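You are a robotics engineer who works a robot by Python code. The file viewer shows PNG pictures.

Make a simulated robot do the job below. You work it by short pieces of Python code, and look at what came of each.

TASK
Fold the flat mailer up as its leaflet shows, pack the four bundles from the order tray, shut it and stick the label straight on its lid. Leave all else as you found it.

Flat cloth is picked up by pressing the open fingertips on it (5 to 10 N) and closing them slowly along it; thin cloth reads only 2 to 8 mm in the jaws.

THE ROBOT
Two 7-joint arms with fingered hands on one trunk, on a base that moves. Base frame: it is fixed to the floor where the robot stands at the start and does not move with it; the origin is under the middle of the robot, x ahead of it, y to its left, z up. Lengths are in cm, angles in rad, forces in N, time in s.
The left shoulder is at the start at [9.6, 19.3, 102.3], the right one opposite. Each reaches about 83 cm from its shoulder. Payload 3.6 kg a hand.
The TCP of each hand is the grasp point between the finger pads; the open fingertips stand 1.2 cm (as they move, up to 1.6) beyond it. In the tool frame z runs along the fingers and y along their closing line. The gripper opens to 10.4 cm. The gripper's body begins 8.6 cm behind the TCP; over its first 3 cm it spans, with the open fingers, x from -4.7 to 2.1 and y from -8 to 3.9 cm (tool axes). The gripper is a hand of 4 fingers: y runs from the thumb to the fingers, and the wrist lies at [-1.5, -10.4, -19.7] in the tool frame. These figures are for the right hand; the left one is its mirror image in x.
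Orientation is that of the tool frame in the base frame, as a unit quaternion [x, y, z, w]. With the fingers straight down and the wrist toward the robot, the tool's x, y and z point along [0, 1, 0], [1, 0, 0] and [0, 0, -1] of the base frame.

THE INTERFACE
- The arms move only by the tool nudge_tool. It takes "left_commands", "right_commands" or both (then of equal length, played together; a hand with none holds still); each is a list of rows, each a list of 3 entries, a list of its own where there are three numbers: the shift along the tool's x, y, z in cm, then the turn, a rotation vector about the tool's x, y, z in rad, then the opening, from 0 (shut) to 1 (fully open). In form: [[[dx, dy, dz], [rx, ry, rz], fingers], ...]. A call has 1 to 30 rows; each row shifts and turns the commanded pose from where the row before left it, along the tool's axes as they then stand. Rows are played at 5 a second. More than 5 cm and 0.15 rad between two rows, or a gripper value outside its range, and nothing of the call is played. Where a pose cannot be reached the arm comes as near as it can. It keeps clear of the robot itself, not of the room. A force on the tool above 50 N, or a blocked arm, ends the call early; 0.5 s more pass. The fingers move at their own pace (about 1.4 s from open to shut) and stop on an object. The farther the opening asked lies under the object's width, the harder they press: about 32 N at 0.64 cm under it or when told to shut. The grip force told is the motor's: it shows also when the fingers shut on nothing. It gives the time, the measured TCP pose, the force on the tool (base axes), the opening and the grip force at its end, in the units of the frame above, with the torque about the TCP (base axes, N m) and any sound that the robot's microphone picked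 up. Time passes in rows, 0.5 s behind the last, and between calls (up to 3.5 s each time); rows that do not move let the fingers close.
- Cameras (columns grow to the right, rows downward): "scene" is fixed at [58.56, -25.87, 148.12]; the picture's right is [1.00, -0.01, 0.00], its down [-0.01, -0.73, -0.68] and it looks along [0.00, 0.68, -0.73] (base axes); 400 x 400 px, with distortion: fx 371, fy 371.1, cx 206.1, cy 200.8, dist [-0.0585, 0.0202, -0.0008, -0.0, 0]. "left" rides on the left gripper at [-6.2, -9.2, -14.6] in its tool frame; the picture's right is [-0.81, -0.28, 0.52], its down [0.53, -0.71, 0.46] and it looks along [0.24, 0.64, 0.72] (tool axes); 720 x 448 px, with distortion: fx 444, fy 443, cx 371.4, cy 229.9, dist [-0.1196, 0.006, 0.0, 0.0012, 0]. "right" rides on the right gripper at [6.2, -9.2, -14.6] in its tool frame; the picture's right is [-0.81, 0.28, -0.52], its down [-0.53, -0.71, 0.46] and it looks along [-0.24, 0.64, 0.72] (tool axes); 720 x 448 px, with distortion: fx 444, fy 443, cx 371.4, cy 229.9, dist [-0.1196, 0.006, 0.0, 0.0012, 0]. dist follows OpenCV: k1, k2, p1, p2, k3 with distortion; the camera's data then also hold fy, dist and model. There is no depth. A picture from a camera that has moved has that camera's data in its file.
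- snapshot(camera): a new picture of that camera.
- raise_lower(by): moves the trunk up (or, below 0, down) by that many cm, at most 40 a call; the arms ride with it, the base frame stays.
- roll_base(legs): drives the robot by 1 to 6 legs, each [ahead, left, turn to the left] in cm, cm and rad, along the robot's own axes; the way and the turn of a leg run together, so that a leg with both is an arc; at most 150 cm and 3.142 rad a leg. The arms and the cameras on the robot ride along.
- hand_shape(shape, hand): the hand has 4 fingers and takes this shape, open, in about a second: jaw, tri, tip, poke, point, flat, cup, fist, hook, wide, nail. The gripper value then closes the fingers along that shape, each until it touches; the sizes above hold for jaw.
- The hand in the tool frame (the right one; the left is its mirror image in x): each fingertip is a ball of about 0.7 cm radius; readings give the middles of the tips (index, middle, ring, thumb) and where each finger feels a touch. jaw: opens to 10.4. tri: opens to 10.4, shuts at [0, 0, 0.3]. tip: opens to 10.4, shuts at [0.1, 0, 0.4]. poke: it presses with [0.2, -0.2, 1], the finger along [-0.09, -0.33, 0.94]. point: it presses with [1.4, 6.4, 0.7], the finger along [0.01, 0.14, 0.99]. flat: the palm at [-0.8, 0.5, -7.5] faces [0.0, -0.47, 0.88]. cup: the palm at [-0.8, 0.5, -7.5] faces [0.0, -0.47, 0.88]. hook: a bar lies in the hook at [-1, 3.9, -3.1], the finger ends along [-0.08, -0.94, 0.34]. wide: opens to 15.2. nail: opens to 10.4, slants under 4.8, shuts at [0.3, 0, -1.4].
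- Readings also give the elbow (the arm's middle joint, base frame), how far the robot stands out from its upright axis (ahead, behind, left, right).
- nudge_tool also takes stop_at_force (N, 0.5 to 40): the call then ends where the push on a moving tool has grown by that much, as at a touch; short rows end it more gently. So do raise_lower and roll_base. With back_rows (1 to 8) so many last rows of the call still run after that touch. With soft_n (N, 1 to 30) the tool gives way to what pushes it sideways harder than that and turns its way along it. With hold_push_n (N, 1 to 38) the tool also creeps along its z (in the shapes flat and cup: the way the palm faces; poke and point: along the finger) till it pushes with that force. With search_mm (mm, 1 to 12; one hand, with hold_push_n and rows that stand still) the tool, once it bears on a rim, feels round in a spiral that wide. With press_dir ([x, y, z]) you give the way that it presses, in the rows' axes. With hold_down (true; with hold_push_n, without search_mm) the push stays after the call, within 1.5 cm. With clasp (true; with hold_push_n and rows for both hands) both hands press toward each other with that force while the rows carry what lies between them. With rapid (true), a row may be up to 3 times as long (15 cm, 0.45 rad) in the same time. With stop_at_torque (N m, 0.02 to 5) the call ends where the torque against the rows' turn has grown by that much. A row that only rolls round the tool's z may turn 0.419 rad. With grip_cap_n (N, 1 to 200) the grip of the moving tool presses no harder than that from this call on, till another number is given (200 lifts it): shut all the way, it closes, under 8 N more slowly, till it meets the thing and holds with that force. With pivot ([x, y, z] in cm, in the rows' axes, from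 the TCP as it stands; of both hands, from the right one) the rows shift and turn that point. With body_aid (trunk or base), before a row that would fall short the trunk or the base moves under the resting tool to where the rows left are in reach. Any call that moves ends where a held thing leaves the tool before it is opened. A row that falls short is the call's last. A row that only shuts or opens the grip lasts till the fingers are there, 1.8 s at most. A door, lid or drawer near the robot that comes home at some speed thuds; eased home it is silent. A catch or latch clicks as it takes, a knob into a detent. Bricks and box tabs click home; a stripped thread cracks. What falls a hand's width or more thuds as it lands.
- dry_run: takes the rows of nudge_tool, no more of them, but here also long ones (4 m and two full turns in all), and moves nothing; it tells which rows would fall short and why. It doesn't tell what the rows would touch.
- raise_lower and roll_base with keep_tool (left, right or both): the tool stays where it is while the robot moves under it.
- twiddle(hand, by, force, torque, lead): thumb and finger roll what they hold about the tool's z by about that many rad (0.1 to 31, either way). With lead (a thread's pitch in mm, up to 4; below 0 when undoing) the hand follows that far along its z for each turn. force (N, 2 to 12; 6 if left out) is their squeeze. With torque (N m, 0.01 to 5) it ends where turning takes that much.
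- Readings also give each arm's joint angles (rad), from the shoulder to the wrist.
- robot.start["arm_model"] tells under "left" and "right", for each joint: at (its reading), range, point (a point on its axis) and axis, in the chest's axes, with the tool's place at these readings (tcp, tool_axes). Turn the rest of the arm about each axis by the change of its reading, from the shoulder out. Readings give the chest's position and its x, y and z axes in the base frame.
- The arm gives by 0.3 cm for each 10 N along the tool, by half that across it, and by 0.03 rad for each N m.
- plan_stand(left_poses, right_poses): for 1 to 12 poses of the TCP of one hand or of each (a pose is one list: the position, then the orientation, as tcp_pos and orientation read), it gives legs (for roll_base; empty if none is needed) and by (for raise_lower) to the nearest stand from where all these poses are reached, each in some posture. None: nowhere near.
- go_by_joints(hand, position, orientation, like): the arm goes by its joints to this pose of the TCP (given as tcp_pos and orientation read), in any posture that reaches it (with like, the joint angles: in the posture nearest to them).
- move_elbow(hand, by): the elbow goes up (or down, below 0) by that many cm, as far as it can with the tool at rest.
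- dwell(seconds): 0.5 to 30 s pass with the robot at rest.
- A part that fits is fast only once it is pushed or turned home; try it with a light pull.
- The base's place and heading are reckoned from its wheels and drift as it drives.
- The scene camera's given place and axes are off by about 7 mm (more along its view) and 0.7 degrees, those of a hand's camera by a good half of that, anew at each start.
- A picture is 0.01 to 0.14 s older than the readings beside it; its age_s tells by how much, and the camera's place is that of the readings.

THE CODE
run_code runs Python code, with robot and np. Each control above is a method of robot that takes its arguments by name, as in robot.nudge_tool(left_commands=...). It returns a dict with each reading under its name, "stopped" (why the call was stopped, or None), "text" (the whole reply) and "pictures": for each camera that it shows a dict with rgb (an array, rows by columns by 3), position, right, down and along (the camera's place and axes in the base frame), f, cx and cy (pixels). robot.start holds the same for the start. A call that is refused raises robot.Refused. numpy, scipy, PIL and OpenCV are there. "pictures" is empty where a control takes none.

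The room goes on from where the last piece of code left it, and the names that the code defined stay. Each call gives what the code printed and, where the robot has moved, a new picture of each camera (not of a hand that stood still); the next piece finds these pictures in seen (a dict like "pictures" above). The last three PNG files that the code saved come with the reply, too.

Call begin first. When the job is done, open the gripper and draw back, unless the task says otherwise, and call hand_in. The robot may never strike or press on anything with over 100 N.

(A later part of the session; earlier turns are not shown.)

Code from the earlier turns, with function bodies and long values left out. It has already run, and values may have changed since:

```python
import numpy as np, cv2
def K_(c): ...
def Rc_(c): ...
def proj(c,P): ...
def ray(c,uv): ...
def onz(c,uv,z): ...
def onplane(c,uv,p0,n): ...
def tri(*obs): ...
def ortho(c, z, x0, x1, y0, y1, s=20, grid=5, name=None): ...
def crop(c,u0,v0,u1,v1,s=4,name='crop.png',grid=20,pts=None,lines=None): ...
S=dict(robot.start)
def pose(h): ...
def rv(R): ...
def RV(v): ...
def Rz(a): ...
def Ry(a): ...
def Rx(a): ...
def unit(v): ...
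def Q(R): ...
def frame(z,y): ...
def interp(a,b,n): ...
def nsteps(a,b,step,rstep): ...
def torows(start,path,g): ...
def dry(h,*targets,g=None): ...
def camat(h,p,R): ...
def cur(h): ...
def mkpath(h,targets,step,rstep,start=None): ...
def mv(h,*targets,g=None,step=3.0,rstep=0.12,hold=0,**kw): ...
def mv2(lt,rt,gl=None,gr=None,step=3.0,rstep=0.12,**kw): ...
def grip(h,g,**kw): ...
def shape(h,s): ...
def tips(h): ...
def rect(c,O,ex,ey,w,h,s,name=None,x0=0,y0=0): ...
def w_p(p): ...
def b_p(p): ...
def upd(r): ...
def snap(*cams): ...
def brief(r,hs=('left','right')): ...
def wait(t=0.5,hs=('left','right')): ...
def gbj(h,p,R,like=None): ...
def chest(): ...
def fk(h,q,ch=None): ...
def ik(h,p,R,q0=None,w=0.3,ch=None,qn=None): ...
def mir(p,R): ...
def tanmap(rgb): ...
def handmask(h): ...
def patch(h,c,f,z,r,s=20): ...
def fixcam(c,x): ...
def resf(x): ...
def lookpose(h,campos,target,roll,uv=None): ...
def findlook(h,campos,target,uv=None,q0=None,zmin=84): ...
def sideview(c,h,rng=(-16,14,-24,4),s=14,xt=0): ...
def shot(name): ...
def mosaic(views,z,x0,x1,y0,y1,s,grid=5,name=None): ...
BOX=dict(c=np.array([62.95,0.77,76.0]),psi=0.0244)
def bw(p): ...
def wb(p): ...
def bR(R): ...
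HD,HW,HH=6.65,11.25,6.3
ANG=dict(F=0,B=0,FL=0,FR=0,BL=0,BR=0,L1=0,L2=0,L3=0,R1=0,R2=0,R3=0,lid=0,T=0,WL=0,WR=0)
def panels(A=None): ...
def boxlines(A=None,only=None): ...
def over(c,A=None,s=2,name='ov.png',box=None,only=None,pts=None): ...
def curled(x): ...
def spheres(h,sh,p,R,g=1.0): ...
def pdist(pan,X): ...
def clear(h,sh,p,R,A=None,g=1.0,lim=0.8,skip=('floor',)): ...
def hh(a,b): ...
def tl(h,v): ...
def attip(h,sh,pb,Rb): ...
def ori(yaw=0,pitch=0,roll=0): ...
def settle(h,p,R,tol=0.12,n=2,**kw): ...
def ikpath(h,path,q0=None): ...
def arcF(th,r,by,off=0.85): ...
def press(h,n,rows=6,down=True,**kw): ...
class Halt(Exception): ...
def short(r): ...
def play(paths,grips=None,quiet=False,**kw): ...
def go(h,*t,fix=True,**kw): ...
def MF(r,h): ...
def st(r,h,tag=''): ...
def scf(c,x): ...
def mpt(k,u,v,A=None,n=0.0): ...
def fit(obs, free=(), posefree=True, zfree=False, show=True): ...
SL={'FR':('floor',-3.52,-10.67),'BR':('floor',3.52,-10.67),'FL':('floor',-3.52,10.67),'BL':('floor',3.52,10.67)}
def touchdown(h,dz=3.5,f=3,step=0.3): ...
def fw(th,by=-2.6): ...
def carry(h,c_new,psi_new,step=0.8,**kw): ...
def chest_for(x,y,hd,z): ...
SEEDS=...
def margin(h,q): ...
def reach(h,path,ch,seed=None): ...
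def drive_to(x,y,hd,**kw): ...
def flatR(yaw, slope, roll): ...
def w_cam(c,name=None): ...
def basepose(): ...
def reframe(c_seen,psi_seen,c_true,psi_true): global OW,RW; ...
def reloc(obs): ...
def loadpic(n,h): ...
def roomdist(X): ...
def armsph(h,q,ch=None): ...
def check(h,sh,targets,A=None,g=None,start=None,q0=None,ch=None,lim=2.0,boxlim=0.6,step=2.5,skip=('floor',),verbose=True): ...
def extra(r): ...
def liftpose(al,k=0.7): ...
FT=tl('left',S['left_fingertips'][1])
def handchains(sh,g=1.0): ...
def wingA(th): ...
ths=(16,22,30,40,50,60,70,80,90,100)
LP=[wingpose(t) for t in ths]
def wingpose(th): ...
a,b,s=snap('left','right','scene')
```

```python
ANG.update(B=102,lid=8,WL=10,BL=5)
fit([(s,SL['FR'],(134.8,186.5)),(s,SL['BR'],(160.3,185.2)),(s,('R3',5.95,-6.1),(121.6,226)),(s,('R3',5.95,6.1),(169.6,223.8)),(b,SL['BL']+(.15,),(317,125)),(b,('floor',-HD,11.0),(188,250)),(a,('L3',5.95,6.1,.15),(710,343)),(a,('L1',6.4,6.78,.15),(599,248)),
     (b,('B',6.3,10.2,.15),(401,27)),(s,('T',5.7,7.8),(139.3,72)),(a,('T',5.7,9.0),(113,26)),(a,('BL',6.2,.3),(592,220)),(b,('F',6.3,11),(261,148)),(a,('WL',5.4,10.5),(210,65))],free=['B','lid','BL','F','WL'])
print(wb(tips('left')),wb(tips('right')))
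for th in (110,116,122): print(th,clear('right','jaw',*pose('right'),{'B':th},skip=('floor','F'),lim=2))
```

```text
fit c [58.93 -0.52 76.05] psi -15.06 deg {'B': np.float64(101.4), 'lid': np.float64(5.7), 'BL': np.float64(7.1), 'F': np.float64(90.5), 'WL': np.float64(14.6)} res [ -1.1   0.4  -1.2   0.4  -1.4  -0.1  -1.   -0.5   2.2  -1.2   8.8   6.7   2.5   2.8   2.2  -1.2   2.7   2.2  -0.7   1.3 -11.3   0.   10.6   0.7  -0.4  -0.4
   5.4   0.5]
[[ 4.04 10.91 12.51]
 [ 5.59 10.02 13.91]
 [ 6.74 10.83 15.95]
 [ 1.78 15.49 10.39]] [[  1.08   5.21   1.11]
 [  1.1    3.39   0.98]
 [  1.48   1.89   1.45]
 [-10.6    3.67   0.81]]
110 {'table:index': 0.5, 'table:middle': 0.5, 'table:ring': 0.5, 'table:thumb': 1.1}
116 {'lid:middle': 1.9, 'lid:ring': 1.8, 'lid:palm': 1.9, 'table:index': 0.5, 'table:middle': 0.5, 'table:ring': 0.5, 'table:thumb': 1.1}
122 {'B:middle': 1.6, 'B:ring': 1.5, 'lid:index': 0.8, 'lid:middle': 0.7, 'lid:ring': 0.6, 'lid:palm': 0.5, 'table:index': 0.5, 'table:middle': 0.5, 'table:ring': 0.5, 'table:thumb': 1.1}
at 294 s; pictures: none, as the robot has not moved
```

```python
r=mv('left',*[wingpose(t) for t in (92,80,68,56)],step=0.8,rstep=0.05,hold=2,quiet=True); st(r,'left')
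p,R=pose('left'); T=[(p+Rz(BOX['psi'])@[-1,8,0],R),(p+Rz(BOX['psi'])@[-10,13,6],bR(ori(-70,10)))]
check('left','flat',T,A={'B':72,'lid':0,'WL':0},lim=5)
def backpose(th,by=7.0,r_=5.1):
    o,U,V,N,_=panels({'B':th})['B']; return attip('left','point',o+r_*U+by*V-N*0.9,Ry(-np.radians((min(th,100)-90)*0.8))@ori(-112,14))
for th in (62,75,90,105,120,128): 
    l=backpose(th); print(th,l[0],clear('left','point',*l,{'B':max(th,72),'lid':0,'WL':0,'BL':0},lim=1.5),hh(('left','point',*l),('right','jaw',*pose('right'))))
check('left','point',[backpose(t) for t in (75,90,105,120,128)],start=backpose(62),q0=SEEDS[1],skip=tuple(panels()),lim=6)
```

```text
tip [13.12 10.11 10.07] F [0.04 0.14 0.05] touch None | None []
check left n=9 reach err 0.00 margin 0.57 qend [ 0.72  1.16 -0.2   1.94  1.57 -0.98 -0.52] {'WL:index': (0.6, 0), 'ARM/door': (5.3, 3), 'ARM/handle': (1.3, 8), 'handle:wrist': (3.3, 8)}
62 [74.31  8.08 77.2 ] {'B:index': 1.0, 'lid:index': 1.3} (7.8, 'index', 'index')
75 [73.81  8.22 78.36] {'B:index': 0.1, 'B:thumb': 1.1, 'BL:thumb': 1.2, 'lid:index': 0.2, 'lid:thumb': 1.0, 'WL:index': 1.1, 'WL:thumb': 1.0} (7.0, 'index', 'index')
90 [72.97  8.44 79.5 ] {'B:index': 0.1, 'B:thumb': 1.1, 'BL:thumb': 1.2, 'lid:index': 0.3, 'lid:thumb': 1.1, 'WL:index': 1.3, 'WL:thumb': 1.1} (5.9, 'index', 'index')
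105 [71.86  8.74 80.08] {'B:index': 0.1, 'B:thumb': 1.3, 'BL:thumb': 1.4, 'lid:index': 0.4, 'lid:thumb': 1.3, 'WL:thumb': 1.3} (4.6, 'index', 'index')
120 [70.58  9.09 79.79] {'B:index': 0.1, 'lid:index': 0.7} (3.3, 'index', 'index')
128 [69.94  9.26 79.5 ] {'B:index': 0.1, 'lid:index': 0.7} (2.7, 'index', 'index')
check left n=7 reach err 3.84 margin 0.16 qend [ 1.36  0.57 -0.77  1.28  1.64 -1.26 -1.31] {'ARM/wall': (5.5, 1), 'ARM/sill': (-0.5, 1), 'ARM/door': (2.1, 3), 'wall:wrist': (4.9, 0), 'sill:wrist': (-1.1, 0), 'ARM/handle': (5.3, 4)}
at 298 s; pictures: scene, left
```

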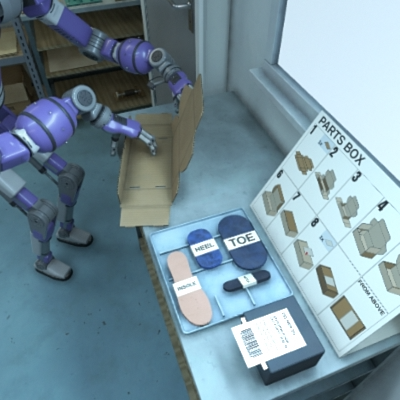

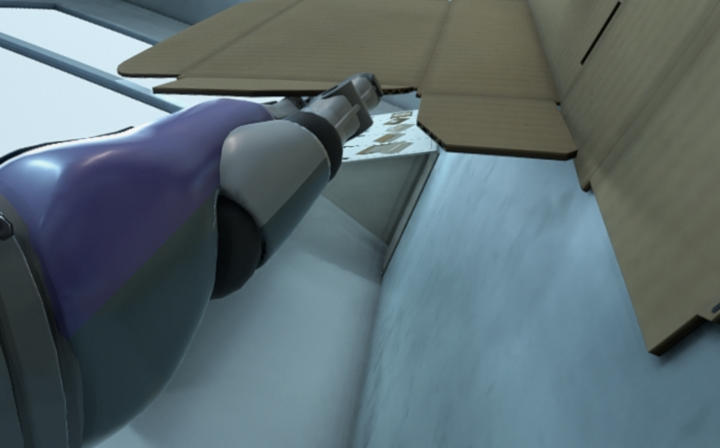

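```python
a,b,s=snap('left','right','scene')
def backpose(th,yaw,pit,tilt,by=8.5,r_=5.1):
    o,U,V,N,_=panels({'B':th})['B']; return attip('left','point',o+r_*U+by*V-N*0.9,Ry(np.radians(tilt))@ori(yaw,pit))
def score(h,sh,l,A,g=1,ok=(),q0=None):
    c=clear(h,sh,*l,A,g,lim=3); c={k:v for k,v in c.items() if k not in ok}; k0=min(c,key=c.get) if c else None
    q,ep,er=ik(h,*l,SEEDS[1] if q0 is None else q0,w=0.1); X,r=armsph(h,q); rd={k:(d-r).min() for k,d in roomdist(X).items()}; k1=min(rd,key=rd.get)
    ad=min((pdist(pan,wb(X))-r).min() for pan in panels(A).values())
    return (k0,c.get(k0,3)),(k1,round(rd[k1],1)),round(ad,1),round(ep+30*er,1),round(margin(h,q),2)
for th in (72,90):
  for yaw in (-85,-95,-105):
    for pit in (20,35):
      for tilt in ((10,20) if th==72 else (0,8)):
        print(th,yaw,pit,tilt,score('left','point',backpose(th,yaw,pit,tilt),{'B':th,'lid':0,'WL':0,'BL':5},ok=('B:index',)))
over(a,{'B':72,'lid':0,'WL':0},name='oa.png');
```

```text
72 -85 20 10 (('WL:index', -1.1), ('door', np.float64(1.8)), np.float64(9.7), np.float64(0.0), np.float64(0.86))
72 -85 20 20 (('BL:thumb', -0.5), ('door', np.float64(0.7)), np.float64(9.9), np.float64(0.0), np.float64(0.75))
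72 -85 35 10 (('BL:thumb', -0.6), ('door', np.float64(1.3)), np.float64(9.1), np.float64(0.0), np.float64(0.87))
72 -85 35 20 (('BL:thumb', -0.6), ('door', np.float64(0.4)), np.float64(9.0), np.float64(0.0), np.float64(0.83))
72 -95 20 10 (('lid:index', -0.1), ('door', np.float64(0.6)), np.float64(9.8), np.float64(0.0), np.float64(0.67))
72 -95 20 20 (('BL:thumb', 0.2), ('door', np.float64(-0.4)), np.float64(10.4), np.float64(0.0), np.float64(0.56))
72 -95 35 10 (('lid:index', 0.0), ('door', np.float64(-1.5)), np.float64(8.5), np.float64(0.0), np.float64(0.66))
72 -95 35 20 (('BL:thumb', 0.2), ('door', np.float64(-1.8)), np.float64(8.0), np.float64(0.0), np.float64(0.58))
72 -105 20 10 (('lid:index', 0.1), ('door', np.float64(-0.5)), np.float64(9.1), np.float64(0.0), np.float64(0.48))
72 -105 20 20 (('lid:index', 0.3), ('door', np.float64(-0.4)), np.float64(8.7), np.float64(1.5), np.float64(0.16))
72 -105 35 10 (('lid:index', 0.2), ('door', np.float64(-0.9)), np.float64(9.2), np.float64(0.9), np.float64(0.16))
72 -105 35 20 (('lid:index', 0.4), ('door', np.float64(-1.0)), np.float64(8.3), np.float64(2.6), np.float64(0.16))
90 -85 20 0 (('BL:thumb', -0.5), ('door', np.float64(4.6)), np.float64(9.9), np.float64(0.0), np.float64(0.99))
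90 -85 20 8 (('BL:thumb', -0.5), ('door', np.float64(3.2)), np.float64(10.1), np.float64(0.0), np.float64(0.9))
90 -85 35 0 (('BL:thumb', -0.6), ('door', np.float64(3.6)), np.float64(9.0), np.float64(0.0), np.float64(0.9))
90 -85 35 8 (('BL:thumb', -0.6), ('door', np.float64(2.8)), np.float64(9.0), np.float64(0.0), np.float64(0.9))
90 -95 20 0 (('lid:index', 0.1), ('door', np.float64(2.1)), np.float64(10.3), np.float64(0.0), np.float64(0.81))
90 -95 20 8 (('BL:thumb', 0.3), ('door', np.float64(1.2)), np.float64(11.0), np.float64(0.0), np.float64(0.72))
90 -95 35 0 (('BL:thumb', 0.2), ('door', np.float64(0.1)), np.float64(9.2), np.float64(0.0), np.float64(0.76))
90 -95 35 8 (('BL:thumb', 0.2), ('door', np.float64(-0.5)), np.float64(8.8), np.float64(0.0), np.float64(0.71))
90 -105 20 0 (('lid:index', 0.2), ('door', np.float64(1.0)), np.float64(10.6), np.float64(0.0), np.float64(0.62))
90 -105 20 8 (('lid:index', 0.4), ('door', np.float64(0.1)), np.float64(10.5), np.float64(0.0), np.float64(0.53))
90 -105 35 0 (('lid:index', 0.3), ('door', np.float64(-0.7)), np.float64(9.2), np.float64(0.0), np.float64(0.54))
90 -105 35 8 (('lid:index', 0.5), ('door', np.float64(-0.7)), np.float64(8.6), np.float64(0.0), np.float64(0.47))
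at 298 s; pictures: oa.png
```

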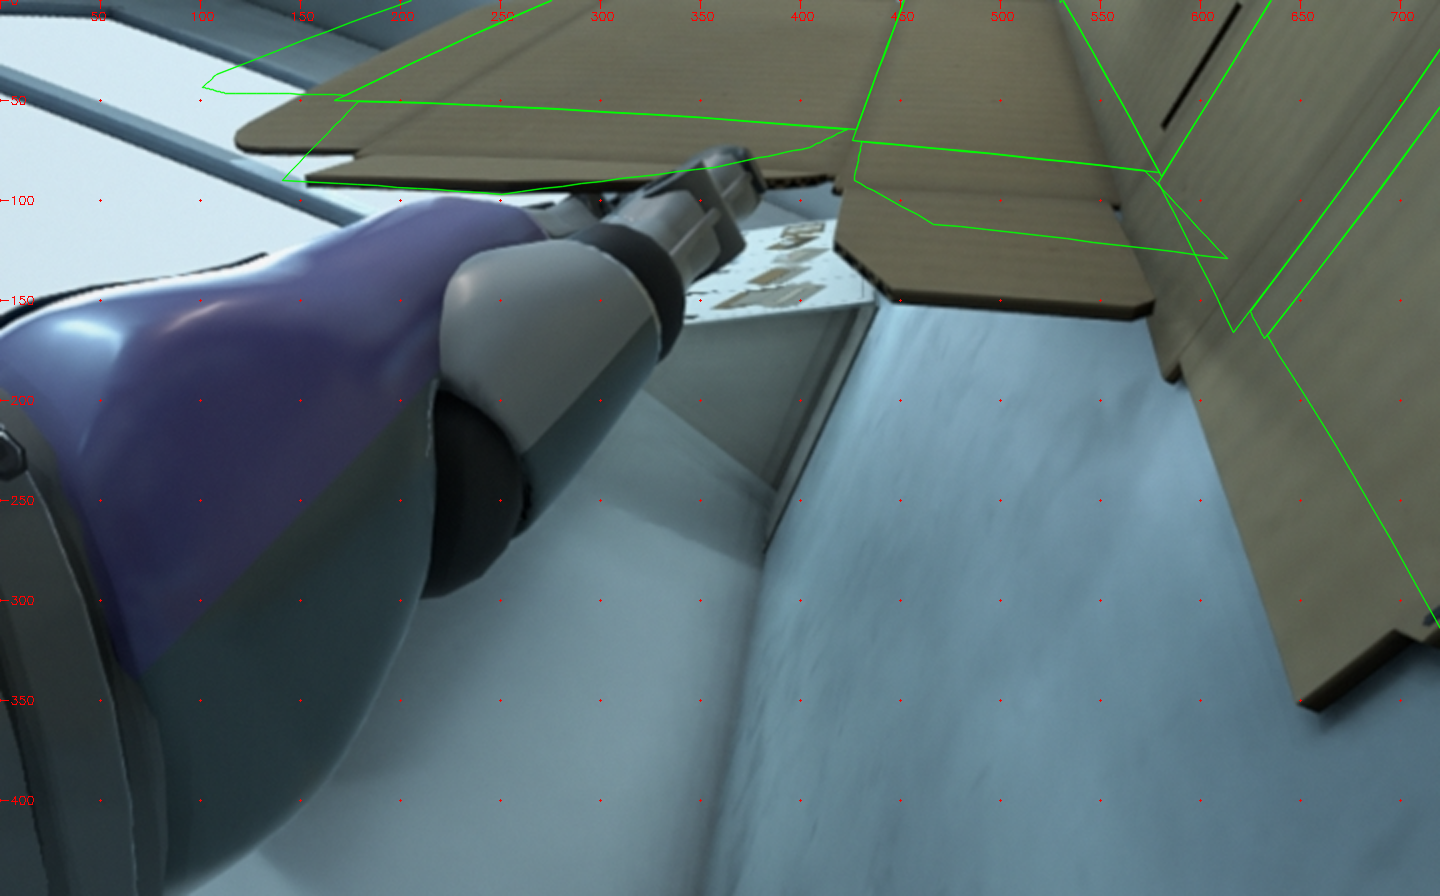

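```python
ANG.update(B=68,lid=0,WL=0,BL=3,F=90)
p,R=pose('left'); T=[(p+Rz(BOX['psi'])@[-1,7.5,0],R),(np.array([64,27,88]),ori(-60,15)),(np.array([60,27,95]),ori(-45,0))]
check('left','flat',T,lim=5)
go('left',T[0],step=1,stop_at_force=5); go('left',*T[1:],step=2,rstep=0.08)
p,R=pose('right'); go('right',(p+[0,0,8],R),step=1.5)
a,b,s=snap('left','right','scene'); over(a,name='oa.png'); over(b,name='ob.png');
```

```text
check left n=16 reach err 4.99 margin 0.04 qend [ 1.87  1.27 -1.2   2.47  1.15 -1.39  1.04] {'WL:index': (-0.2, 0), 'ARM/door': (5.4, 3), 'ARM/handle': (4.6, 3)}
  left at [79.76 20.1  80.29] err [ 0.05  0.06 -0.05] F=[ 0.61  0.53 -0.7 ] q=[ 0.65  0.72 -0.13  1.62  1.79 -0.63 -1.7 ]
  !! ['left hand out of reach, approached as far as the arm can: row 12 (row 12: joint 4 at its end (1 is at the shoulder); short by 1.6 cm and 0.07 rad)']
t=305.4 stop=None
  left p=[63.86 26.91 87.9 ] F=[-0.21  0.92  0.4 ] T=[ 0.01 -0.03 -0.01] w=9.59 gf=0.1
  ! left hand out of reach, approached as far as the arm can: row 12 (row 12: joint 4 at its end (1 is at the shoulder); short by 1.6 cm and 0.07 rad)
  ! right_touch: [-, [-0.94, 6.31, 1.02], -, -]
  ! stops so far: 1
Traceback (most recent call last):
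  File "code64", line 5, in <module>
    go('left',T[0],step=1,stop_at_force=5); go('left',*T[1:],step=2,rstep=0.08)
                                            ~~^^^^^^^^^^^^^^^^^^^^^^^^^^^^^^^^^
Halt: move of left ended early
at 305 s; pictures: scene, left
```

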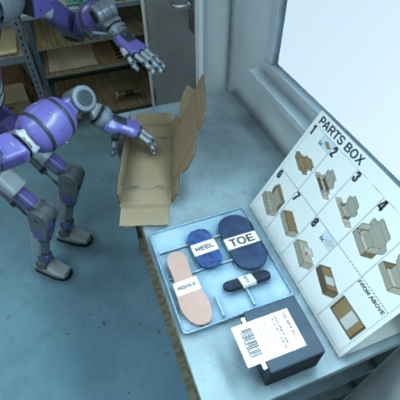

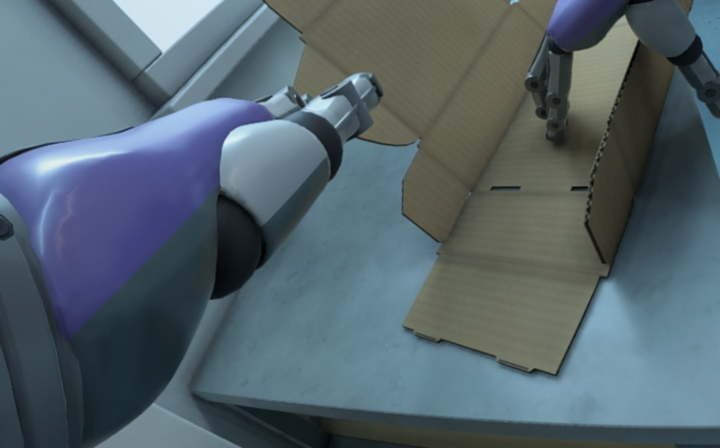

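```python
p,R=pose('right'); go('right',(p+[0,0,8],R),step=1.5)
a,b,s=snap('left','right','scene'); over(a,name='oa.png'); over(b,name='ob.png');
```

```text
right at [55.64  4.72 85.04] err [-0.02  0.02 -0.05] F=[-0.74 -0.59  0.1 ] q=[ 1.54  0.61 -1.24  2.13  0.61 -1.38  0.94]
at 308 s; pictures: scene, right, oa.png, ob.png
```

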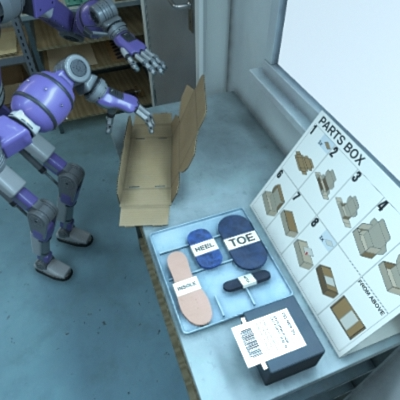

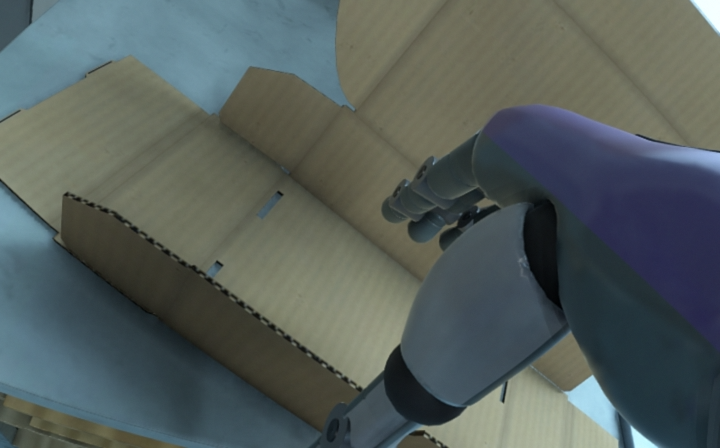

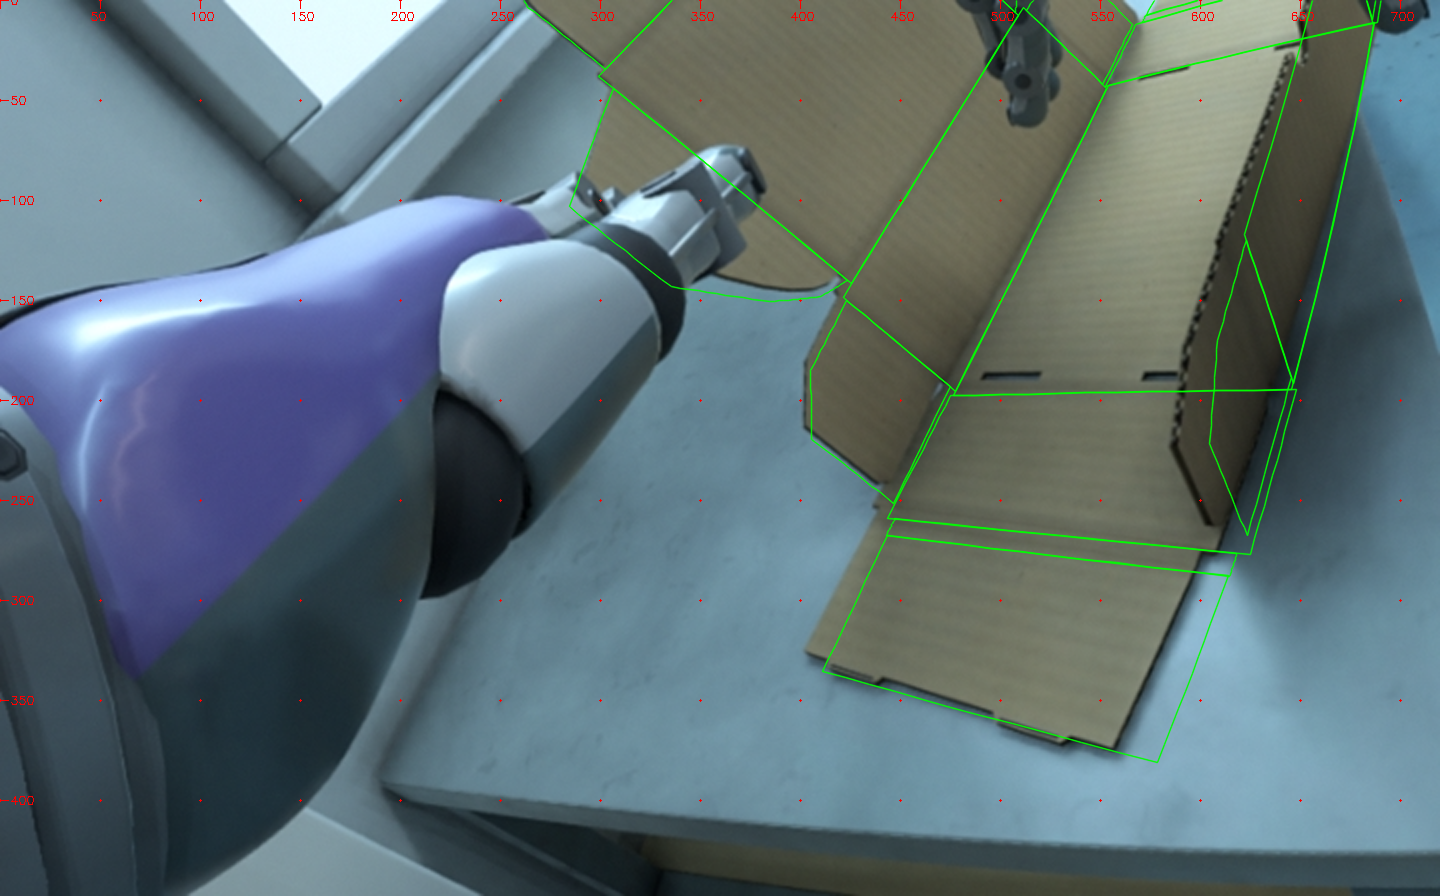

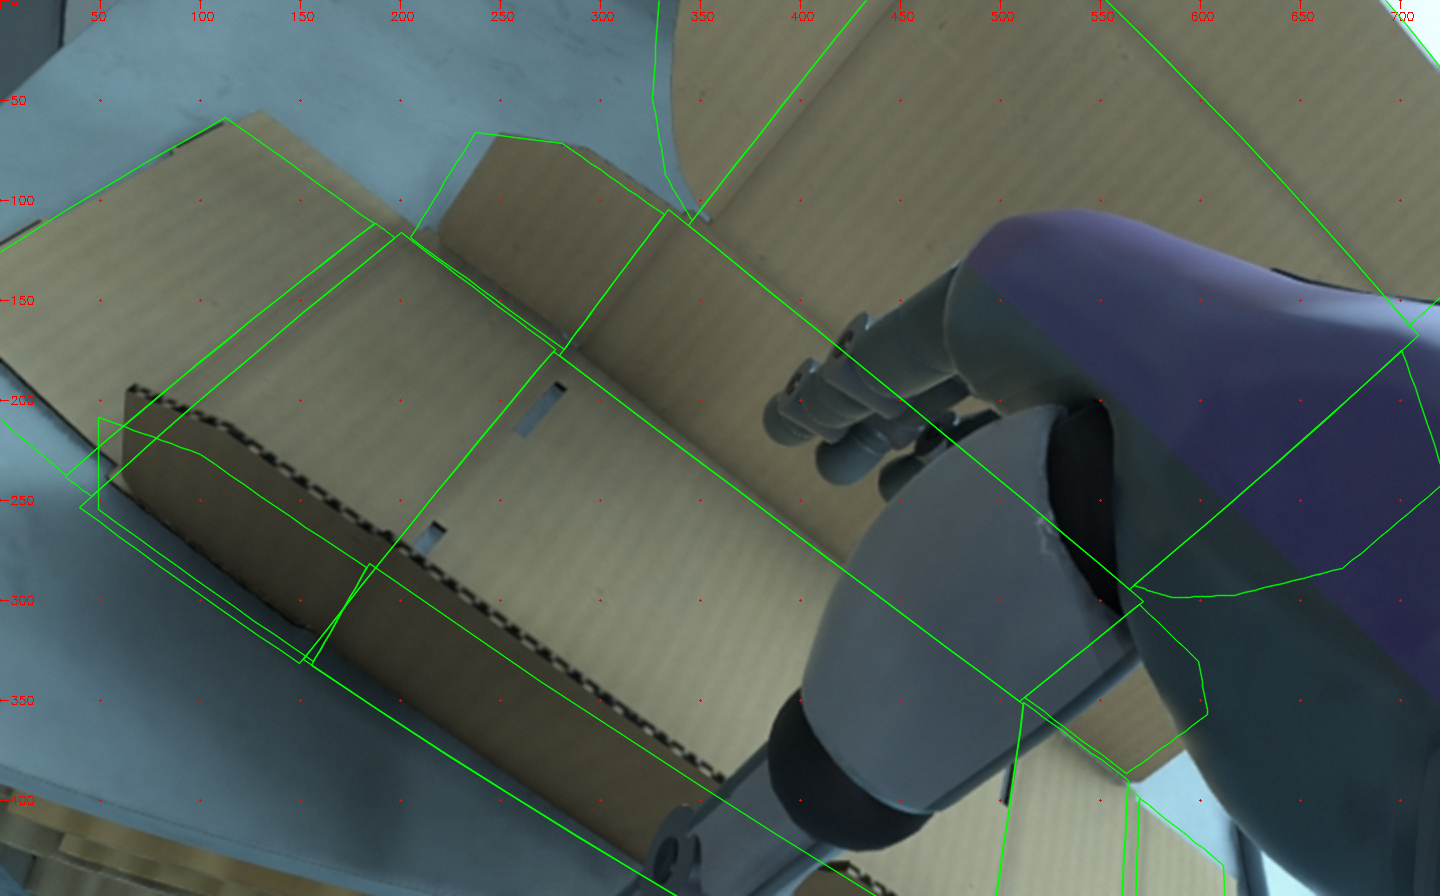

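```python
fit([(a,SL['BL']+(.15,),(506,188)),(a,('L3',5.95,6.1,.15),(403.5,325)),(a,('L3',5.95,-6.1,.15),(556,373)),(a,SL['BR']+(.15,),(582,36.5)),(a,('lid',12.9,10.2,.15),(300,38)),(a,('BL',6.2,4.5,.15),(403,212)),(a,('FL',6.2,4.5),(587,222)),
     (b,SL['BL']+(.15,),(269.5,204)),(b,('L3',5.95,6.1,.15),(131,55)),(b,('BL',6.2,4.5,.15),(250,67)),(b,('FL',6.2,4.5),(65,194)),(b,('F',6.3,-10),('F',6.3,10),(350,383)),(b,('B',6.3,10.2,.15),(355,110))],free=['B','lid','F','BL','L1'])
KY=(bw([-HD,0.5,4.7]),bR(ori(68,0)))
print(clear('right','jaw',*KY,lim=2))
def turned(l,dpsi,c_new):
    c_new=np.r_[c_new,BOX['c'][2]]; return c_new+Rz(dpsi)@(l[0]-BOX['c']),Rz(dpsi)@l[1]
K2=turned((KY[0],bR(ori(76,0))),np.radians(8)-BOX['psi'],[58.7,1.0])
check('right','jaw',[(KY[0]+[0,0,6],KY[1]),KY,K2],g=1,skip=('floor','F'))
```

```text
fit c [59.09 -0.79 76.05] psi -17.28 deg {'B': np.float64(64.2), 'lid': np.float64(3.0), 'F': np.float64(90.2), 'BL': np.float64(8.4), 'L1': np.float64(-0.1)} res [-0.8 -1.1 -2.3  0.5  0.8  1.4  0.1 -1.5 -1.1 -0.4 -0.3 -0.9  0.1 -0.4  1.3  0.4 -0.5 -0.7  0.4 -0.7 -0.4 -0.  -0.3 -0.3  3.2]
{'F:index': 0.5, 'F:thumb': 1.0}
check right n=15 reach err 0.00 margin 0.39 qend [ 1.61  0.59 -1.22  1.48  1.78 -1.42 -1.32] {}
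at 308 s; pictures: none, as the robot has not moved
```

```python
go('right',(KY[0]+[0,0,6],KY[1])); go('right',KY,step=1,stop_at_force=4)
go('right',(KY[0],bR(ori(75,0))),fix=False)
r=mv('right',K2,step=0.5,rstep=0.04,hold=2,stop_at_force=8)
BOX['c'][:2]=[58.7,1.0]; BOX['psi']=np.radians(8)
a,b,s=snap('left','right','scene'); over(a,name='oa.png');
```

```text
right at [53.    1.64 86.71] err [ 0.11 -0.03 -0.04] F=[0.22 0.03 0.6 ] q=[ 1.68  0.75 -1.22  1.81  1.63 -1.13 -0.58]
  right at [52.83  1.7  80.63] err [-0.06  0.03 -0.12] F=[-0.39 -0.5  -0.2 ] q=[ 1.6   0.74 -1.28  1.76  1.57 -1.03 -0.65]
  right at [52.93  1.7  80.83] err [0.03 0.03 0.08] F=[ 1.   -0.46 -0.2 ] q=[ 1.61  0.71 -1.27  1.71  1.64 -1.1  -0.8 ]
t=317.8 stop=None
  right p=[52.03  0.73 80.6 ] F=[0.13 0.06 0.7 ] T=[-0.03  0.07  0.  ] w=9.50 gf=0.1
  ! left_mean force: [0.05, 0.08, 0.17]
  ! right_mean force: [-0.04, 0.25, 0.39]
  ! stops so far: 1
  right err p=[-0.01  0.16 -0.15] r=[-0. -0. -0.] q=[ 1.66  0.6  -1.28  1.49  1.82 -1.38 -1.32]
at 318 s; pictures: scene, right, oa.png
```

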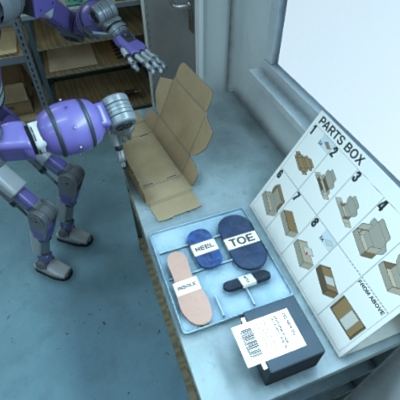

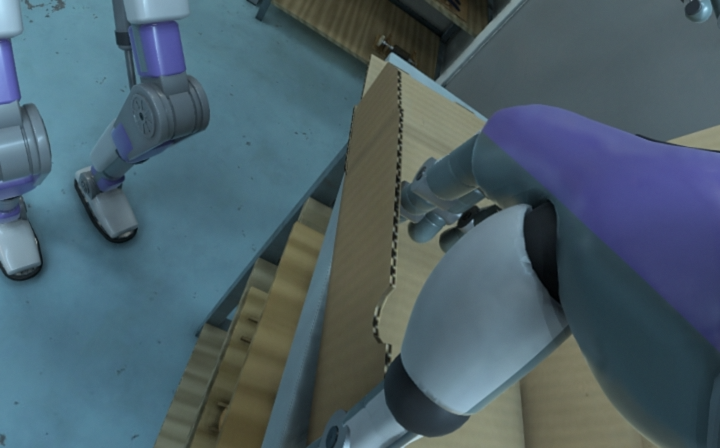

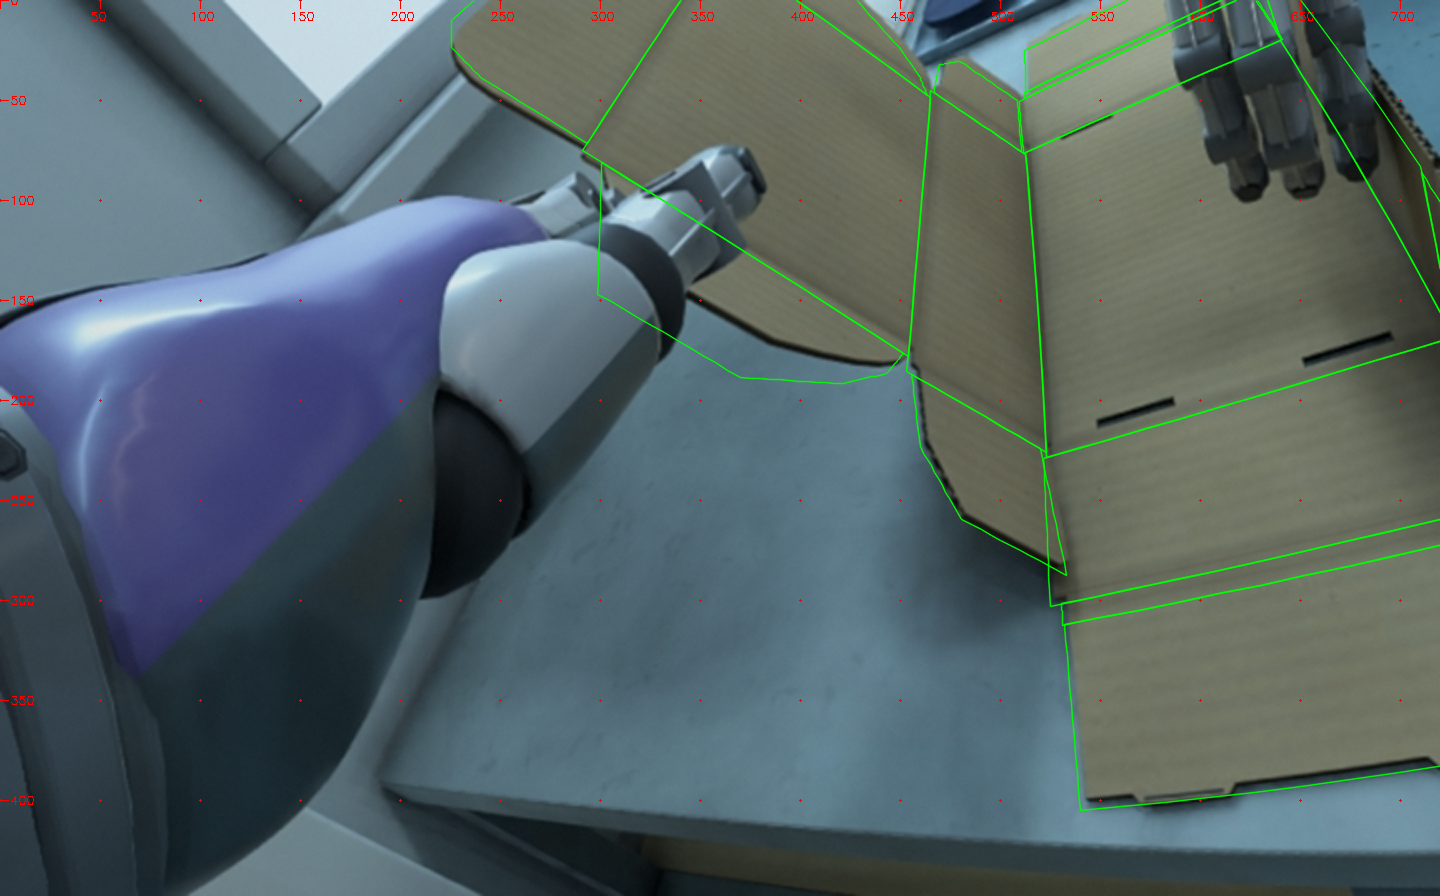

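```python
ANG['WL']=15
fit([(a,SL['BL']+(.15,),(567.5,206)),(a,SL['FL']+(.15,),(674,173.5)),(a,('L3',5.95,6.1,.15),(543.5,398)),(a,SL['BR']+(.15,),(543,63)),(a,('lid',12.9,10.2,.15),(291,77)),(a,('BL',6.2,4.5,.15),(482,256)),(a,('WL',5.4,5.8,.15),(386,170)),(a,('B',6.3,-10.2,.15),(465,47))],free=['B','lid','BL','WL'])
p,R=pose('right'); go('right',(p,bR(ori(69,0))),(p+[0,0,5.5],bR(ori(69,0))),step=1)
HR=(bw([-4.9,6.0,9]),bR(ori(0,0))); HR2=(bw([-4.9,6.0,2.2]),HR[1])
check('right','jaw',[HR,HR2],g=1.0,boxlim=1.2); print(hh(('left','flat',*pose('left')),('right','jaw',*HR)))
for th in (64,90):
  for yaw in (-95,-105,-115):
    for pit in (10,25):
      for tilt in ((15,25) if th==64 else (0,8)):
        print(th,yaw,pit,tilt,score('left','point',backpose(th,yaw,pit,tilt),{'B':th},ok=('B:index',)))
```

```text
fit c [58.5   0.75 76.05] psi 8.06 deg {'B': np.float64(61.3), 'lid': np.float64(4.6), 'BL': np.float64(7.9), 'WL': np.float64(16.1)} res [-0.1 -0.7  0.4 -0.8 -0.2  1.4 -0.9 -0.2  0.9  0.2 -0.1 -0.1 -0.8 -0.5  0.6  0.6]
  right at [52.09  0.68 86.01] err [ 0.06 -0.05 -0.09] F=[-0.59  0.42 -0.2 ] q=[ 1.72  0.65 -1.24  1.6   1.84 -1.37 -1.13]
check right n=12 reach err 0.00 margin 0.34 qend [ 1.43  0.71 -1.31  2.08  0.69 -1.08  0.59] {}
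(13.7, 'thumb', 'index')
64 -95 10 15 (('lid:index', -0.2), ('handle', np.float64(5.0)), np.float64(8.8), np.float64(0.0), np.float64(0.8))
64 -95 10 25 (('lid:index', 0.1), ('handle', np.float64(4.1)), np.float64(9.8), np.float64(0.0), np.float64(0.9))
64 -95 25 15 (('lid:index', -0.1), ('door', np.float64(8.2)), np.float64(11.5), np.float64(0.0), np.float64(0.82))
64 -95 25 25 (('lid:index', 0.1), ('door', np.float64(6.7)), np.float64(12.2), np.float64(0.0), np.float64(0.92))
64 -105 10 15 (('lid:index', -0.1), ('door', np.float64(3.1)), np.float64(9.5), np.float64(0.0), np.float64(0.85))
64 -105 10 25 (('lid:index', 0.2), ('door', np.float64(0.9)), np.float64(10.9), np.float64(0.0), np.float64(0.75))
64 -105 25 15 (('lid:index', 0.1), ('door', np.float64(4.2)), np.float64(12.2), np.float64(0.0), np.float64(0.92))
64 -105 25 25 (('lid:index', 0.3), ('door', np.float64(3.0)), np.float64(12.1), np.float64(0.0), np.float64(0.84))
64 -115 10 15 (('lid:index', 0.0), ('door', np.float64(0.1)), np.float64(10.4), np.float64(0.0), np.float64(0.69))
64 -115 10 25 (('lid:index', 0.3), ('door', np.float64(-1.9)), np.float64(11.5), np.float64(0.0), np.float64(0.59))
64 -115 25 15 (('lid:index', 0.2), ('door', np.float64(0.4)), np.float64(13.0), np.float64(0.0), np.float64(0.72))
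64 -115 25 25 (('lid:index', 0.4), ('door', np.float64(-0.6)), np.float64(12.0), np.float64(0.0), np.float64(0.63))
90 -95 10 0 (('lid:index', 0.1), ('handle', np.float64(9.4)), np.float64(9.9), np.float64(0.0), np.float64(0.53))
90 -95 10 8 (('lid:index', 0.3), ('handle', np.float64(7.6)), np.float64(10.9), np.float64(0.0), np.float64(0.62))
90 -95 25 0 (('lid:index', 0.1), ('handle', np.float64(11.0)), np.float64(12.3), np.float64(0.0), np.float64(0.59))
90 -95 25 8 (('BL:thumb', 0.3), ('handle', np.float64(10.1)), np.float64(12.5), np.float64(0.0), np.float64(0.66))
90 -105 10 0 (('lid:index', 0.2), ('handle', np.float64(6.7)), np.float64(11.0), np.float64(0.0), np.float64(0.67))
90 -105 10 8 (('lid:index', 0.4), ('handle', np.float64(5.4)), np.float64(12.2), np.float64(0.0), np.float64(0.78))
90 -105 25 0 (('lid:index', 0.3), ('handle', np.float64(7.8)), np.float64(13.4), np.float64(0.0), np.float64(0.75))
90 -105 25 8 (('lid:index', 0.4), ('door', np.float64(7.4)), np.float64(13.0), np.float64(0.0), np.float64(0.84))
90 -115 10 0 (('lid:index', 0.3), ('handle', np.float64(4.9)), np.float64(12.2), np.float64(0.0), np.float64(0.83))
90 -115 10 8 (('lid:index', 0.4), ('door', np.float64(3.9)), np.float64(13.6), np.float64(0.0), np.float64(0.79))
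90 -115 25 0 (('lid:index', 0.4), ('door', np.float64(4.8)), np.float64(13.9), np.float64(0.0), np.float64(0.91))
90 -115 25 8 (('lid:index', 0.6), ('door', np.float64(3.5)), np.float64(13.1), np.float64(0.0), np.float64(0.83))
at 322 s; pictures: scene, right
```

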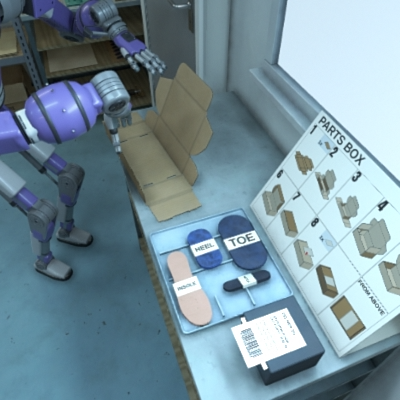

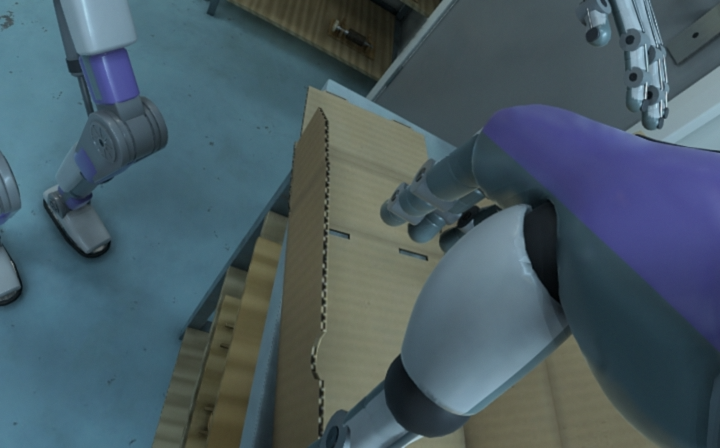

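```python
_check=check
def check(h,sh,targets,**kw):
    import io,contextlib
    b=io.StringIO()
    with contextlib.redirect_stdout(b): q=_check(h,sh,targets,**kw)
    t=b.getvalue(); print(t,end='')
    if float(t.split('reach err ')[1].split()[0])>0.6: raise Halt('out of reach')
    return q
go('right',HR,step=2); go('right',HR2,step=1,stop_at_force=5); touchdown('right',1.5); press('right',18,rows=10); print(wb(tips('right')))
print(wb(tips('left')))
def bp(th,by=8.0,r_=5.0): return backpose(th,np.interp(th,[60,95],[-98,-105]),np.interp(th,[60,95],[27,22]),np.interp(th,[55,90,125],[24,6,-4]),by,r_)
B0=bp(48); pre=(B0[0]+Rz(BOX['psi'])@[0,12,2],B0[1])
check('left','point',[pre,B0],lim=6)
check('left','point',[bp(t) for t in (61,75,90,105,124)],start=B0,q0=SEEDS[1],lim=6,A=lambda f:{'B':max(61,48+f*76)})
```

```text
right at [52.75  6.   85.01] err [-0.06  0.   -0.04] F=[0.13 0.38 0.8 ] q=[ 1.62  0.73 -1.31  2.18  0.85 -1.18  0.64]
  right at [52.8   5.95 78.14] err [-0.01 -0.05 -0.11] F=[ 0.74  0.9  -0.2 ] q=[ 1.48  0.71 -1.36  2.08  0.69 -1.06  0.62]
  !! ["stopped in row 5 (right hand): the force on the tool changed by as much as was asked; the commanded pose now lies on the row's line, as far along as the tool got"]
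touchdown tip [0.86 6.59 1.09] F [0.16 0.16 0.6 ] touch [None, [-0.66, 6.18, 1.2], None, None] | stopped in row 5 (right hand): the force on the tool changed by as much as was asked; the commanded pose now lies on the row's line, as far along as the tool got 
t=336.5 stop=None
  right p=[52.99  6.02 77.12] F=[-5.76 -0.41 18.2 ] T=[-0.01 -1.07 -0.09] w=9.58 gf=0.1
  ! left_mean force: [-0.12, -0.19, -0.08]
  ! right_mean force: [-3.68, -1.81, 14.81]
  ! right_touch: [-, [-0.75, 6.09, 1.08], -, -]
  ! stops so far: 1
[[  0.98   6.56   1.02]
 [  1.11   4.89   0.95]
 [  1.3    3.28   1.36]
 [-10.62   6.     0.73]]
[[11.33 16.73 16.84]
 [13.71 16.55 16.43]
 [15.46 18.23 16.78]
 [ 6.87 19.54 17.95]]
check left n=10 reach err 0.00 margin 0.13 qend [ 0.75  0.47 -0.09  1.45  1.63 -1.15 -0.88] {'ARM/handle': (6.1, 3), 'ARM/door': (5.0, 9), 'table:ring': (0.1, 9), 'ARM/table': (6.2, 9)}
check left n=6 reach err 0.00 margin 0.61 qend [ 0.72  0.7  -0.35  1.9   1.32 -0.92 -0.76] {'ARM/door': (6.1, 0), 'B:index': (-0.7, 1), 'B:thumb': (0.2, 1), 'BL:thumb': (-0.7, 1), 'lid:index': (-1.0, 1), 'WL:index': (-1.0, 1), 'WL:thumb': (0.3, 1)}
at 337 s; pictures: scene, right
```

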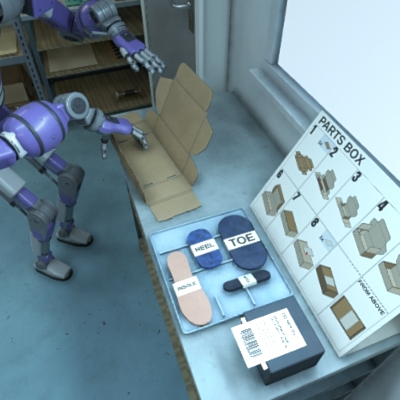

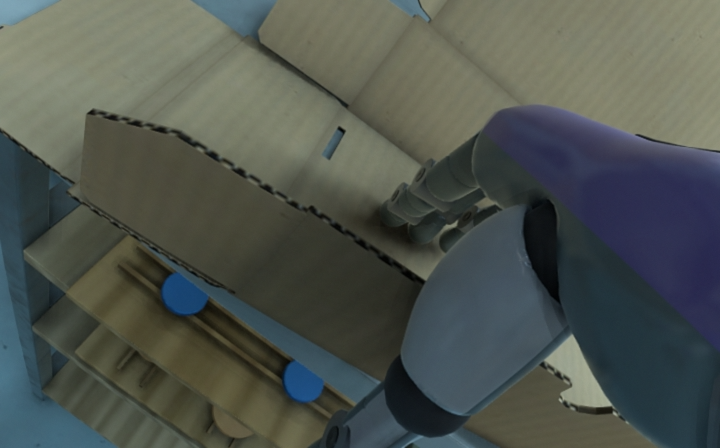

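```python
def bp(th,by=8.0): return backpose(th,np.interp(th,[60,95],[-98,-105]),np.interp(th,[55,95],[18,22]),np.interp(th,[55,90,125],[23,6,-4]),by,np.interp(th,[55,80],[5.3,5.0]))
for th in (50,61,75,90,105,124): print(th,clear('left','point',*bp(th),{'B':max(th,61)},lim=1.0),hh(('left','point',*bp(th)),('right','jaw',*pose('right'))))
B0=bp(50); pre=(B0[0]+Rz(BOX['psi'])@[0,12,2],B0[1])
check('left','point',[pre,B0],lim=6)
shape('left','point')
go('left',pre,step=2,rstep=0.08); print(fk('left',S['left_joint angles'])[2][3:6])
go('left',B0,step=1,stop_at_force=4)
a,s=snap('left','scene'); over(a,name='oa.png');
```

```text
50 {} (8.6, 'index', 'index')
61 {'B:index': -0.0, 'B:thumb': 0.4, 'BL:thumb': 0.3, 'lid:index': -0.0, 'WL:index': 0.1, 'WL:thumb': 0.5} (8.0, 'index', 'index')
75 {'B:index': 0.1, 'B:thumb': 0.7, 'BL:thumb': 0.5, 'lid:index': 0.2, 'WL:index': 0.5, 'WL:thumb': 0.9} (7.0, 'index', 'index')
90 {'B:index': 0.1, 'B:thumb': 1.0, 'BL:thumb': 0.8, 'lid:index': 0.4, 'WL:index': 0.9} (5.8, 'index', 'index')
105 {'B:index': 0.1, 'lid:index': 0.6} (4.6, 'index', 'index')
124 {'B:index': 0.1, 'lid:index': 0.8} (3.0, 'index', 'index')
check left n=10 reach err 0.00 margin 0.13 qend [ 0.84  0.54 -0.18  1.48  1.53 -1.22 -0.74] {'ARM/handle': (2.5, 4), 'handle:wrist': (4.5, 4), 'ARM/door': (3.6, 9), 'door:wrist': (5.7, 9)}
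left point None [[-1.29, 6.28, -0.09], [0.97, -0.79, -5.25], [2.53, -1.07, -5.65], [-1.84, 3.41, -2.86]]
  left at [66.7  28.24 78.56] err [-0.06  0.16 -0.16] F=[ 0.57 -0.2  -0.2 ] q=[ 0.5   0.82  0.02  1.7   1.81 -1.2  -0.81]
[[50.46 62.43 91.64]
 [58.91 57.96 90.25]
 [73.71 45.2  91.48]]
  left at [68.45 16.19 76.71] err [ 0.   -0.01 -0.01] F=[ 0.86 -1.47 -0.4 ] q=[ 0.85  0.6  -0.26  1.49  1.6  -1.14 -0.73]
at 349 s; pictures: scene, left, oa.png
```

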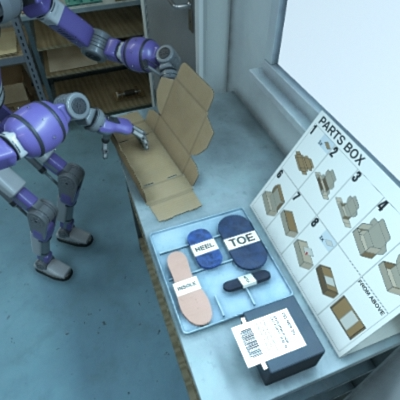

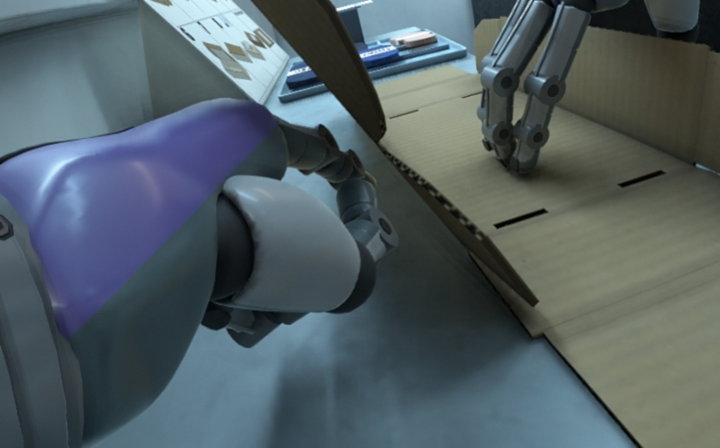

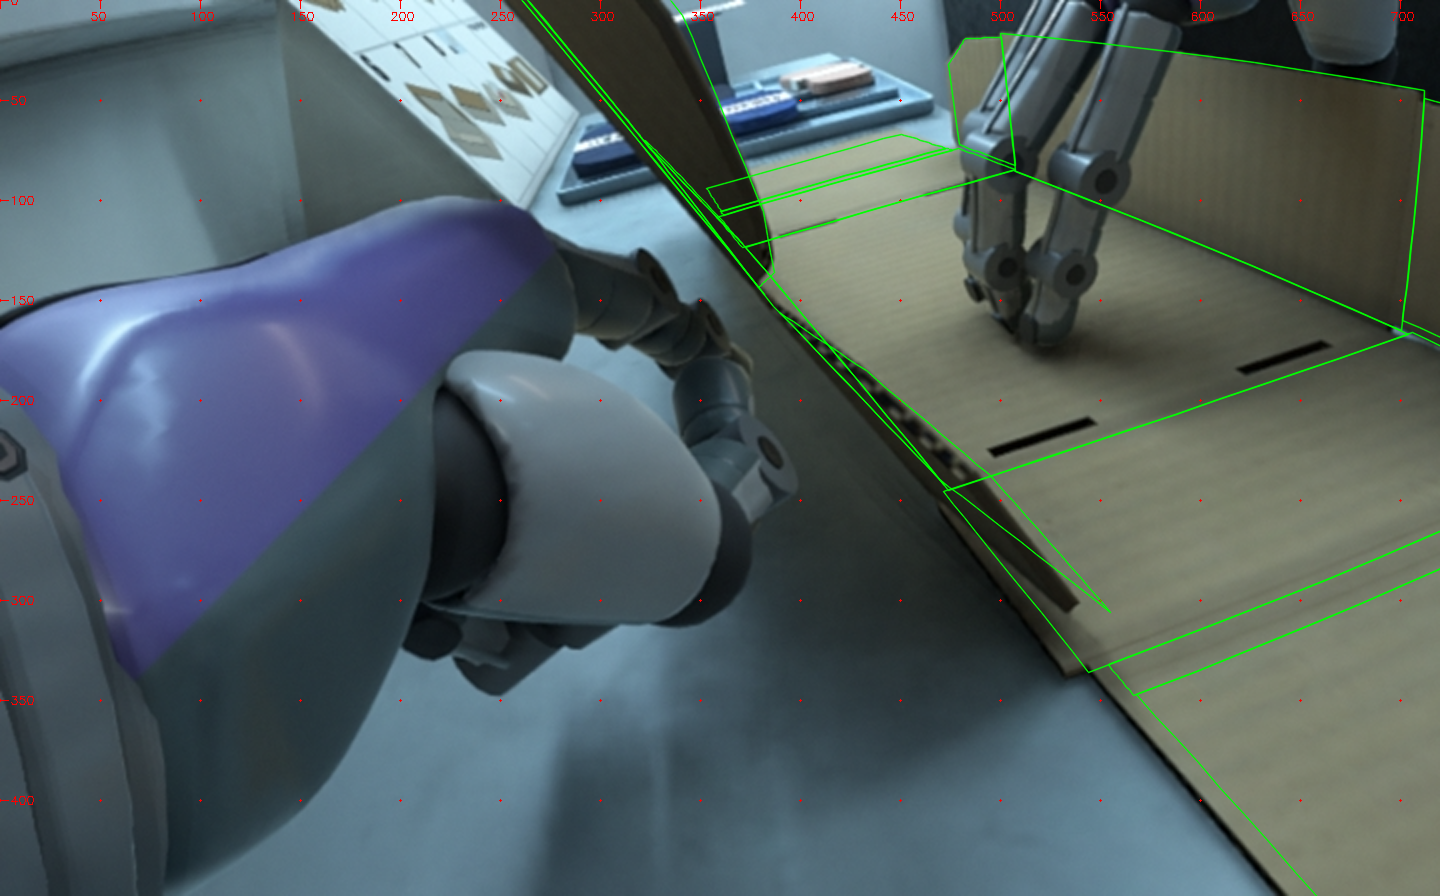

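```python
for tt in ([60,70,80],[90,100],[108,115],[120,124]):
    r=mv('left',*[bp(t) for t in tt],step=0.5,rstep=0.05,hold=2,quiet=True,stop_at_force=12); st(r,'left',tt[-1]); print('    right',MF(r,'right'),r.get('right_touch'))
    if r['stopped']: break
a0,s0=snap('left','scene'); over(a0,{'B':118},name='oa.png');
```

```text
80 tip [8.46 8.33 4.4 ] F [ 1.58 -0.   -0.31] touch [[-1.83, 6.41, 0.29], None, None, None] | None []
    right [ 2.64  0.23 17.93] [None, [-0.73, 6.25, 1.06], None, None]
100 tip [6.74 8.25 4.69] F [ 3.68  0.8  -0.35] touch [[-1.73, 6.77, 0.49], None, None, None] | None []
    right [ 1.89  0.72 18.42] [None, [-0.78, 6.23, 1.15], None, None]
115 tip [5.75 8.04 5.08] F [5.7  1.11 0.47] touch [[-1.82, 6.64, 0.61], None, None, None] | None []
    right [-0.13  0.1  19.86] [None, [-0.78, 6.04, 1.12], None, None]
124 tip [4.23 8.08 4.73] F [4.07 0.43 0.74] touch [[-2.03, 6.99, 0.41], None, None, None] | None []
    right [-1.75 -0.71 17.57] [None, [-0.82, 5.99, 1.19], None, None]
at 358 s; pictures: scene, left, oa.png
```

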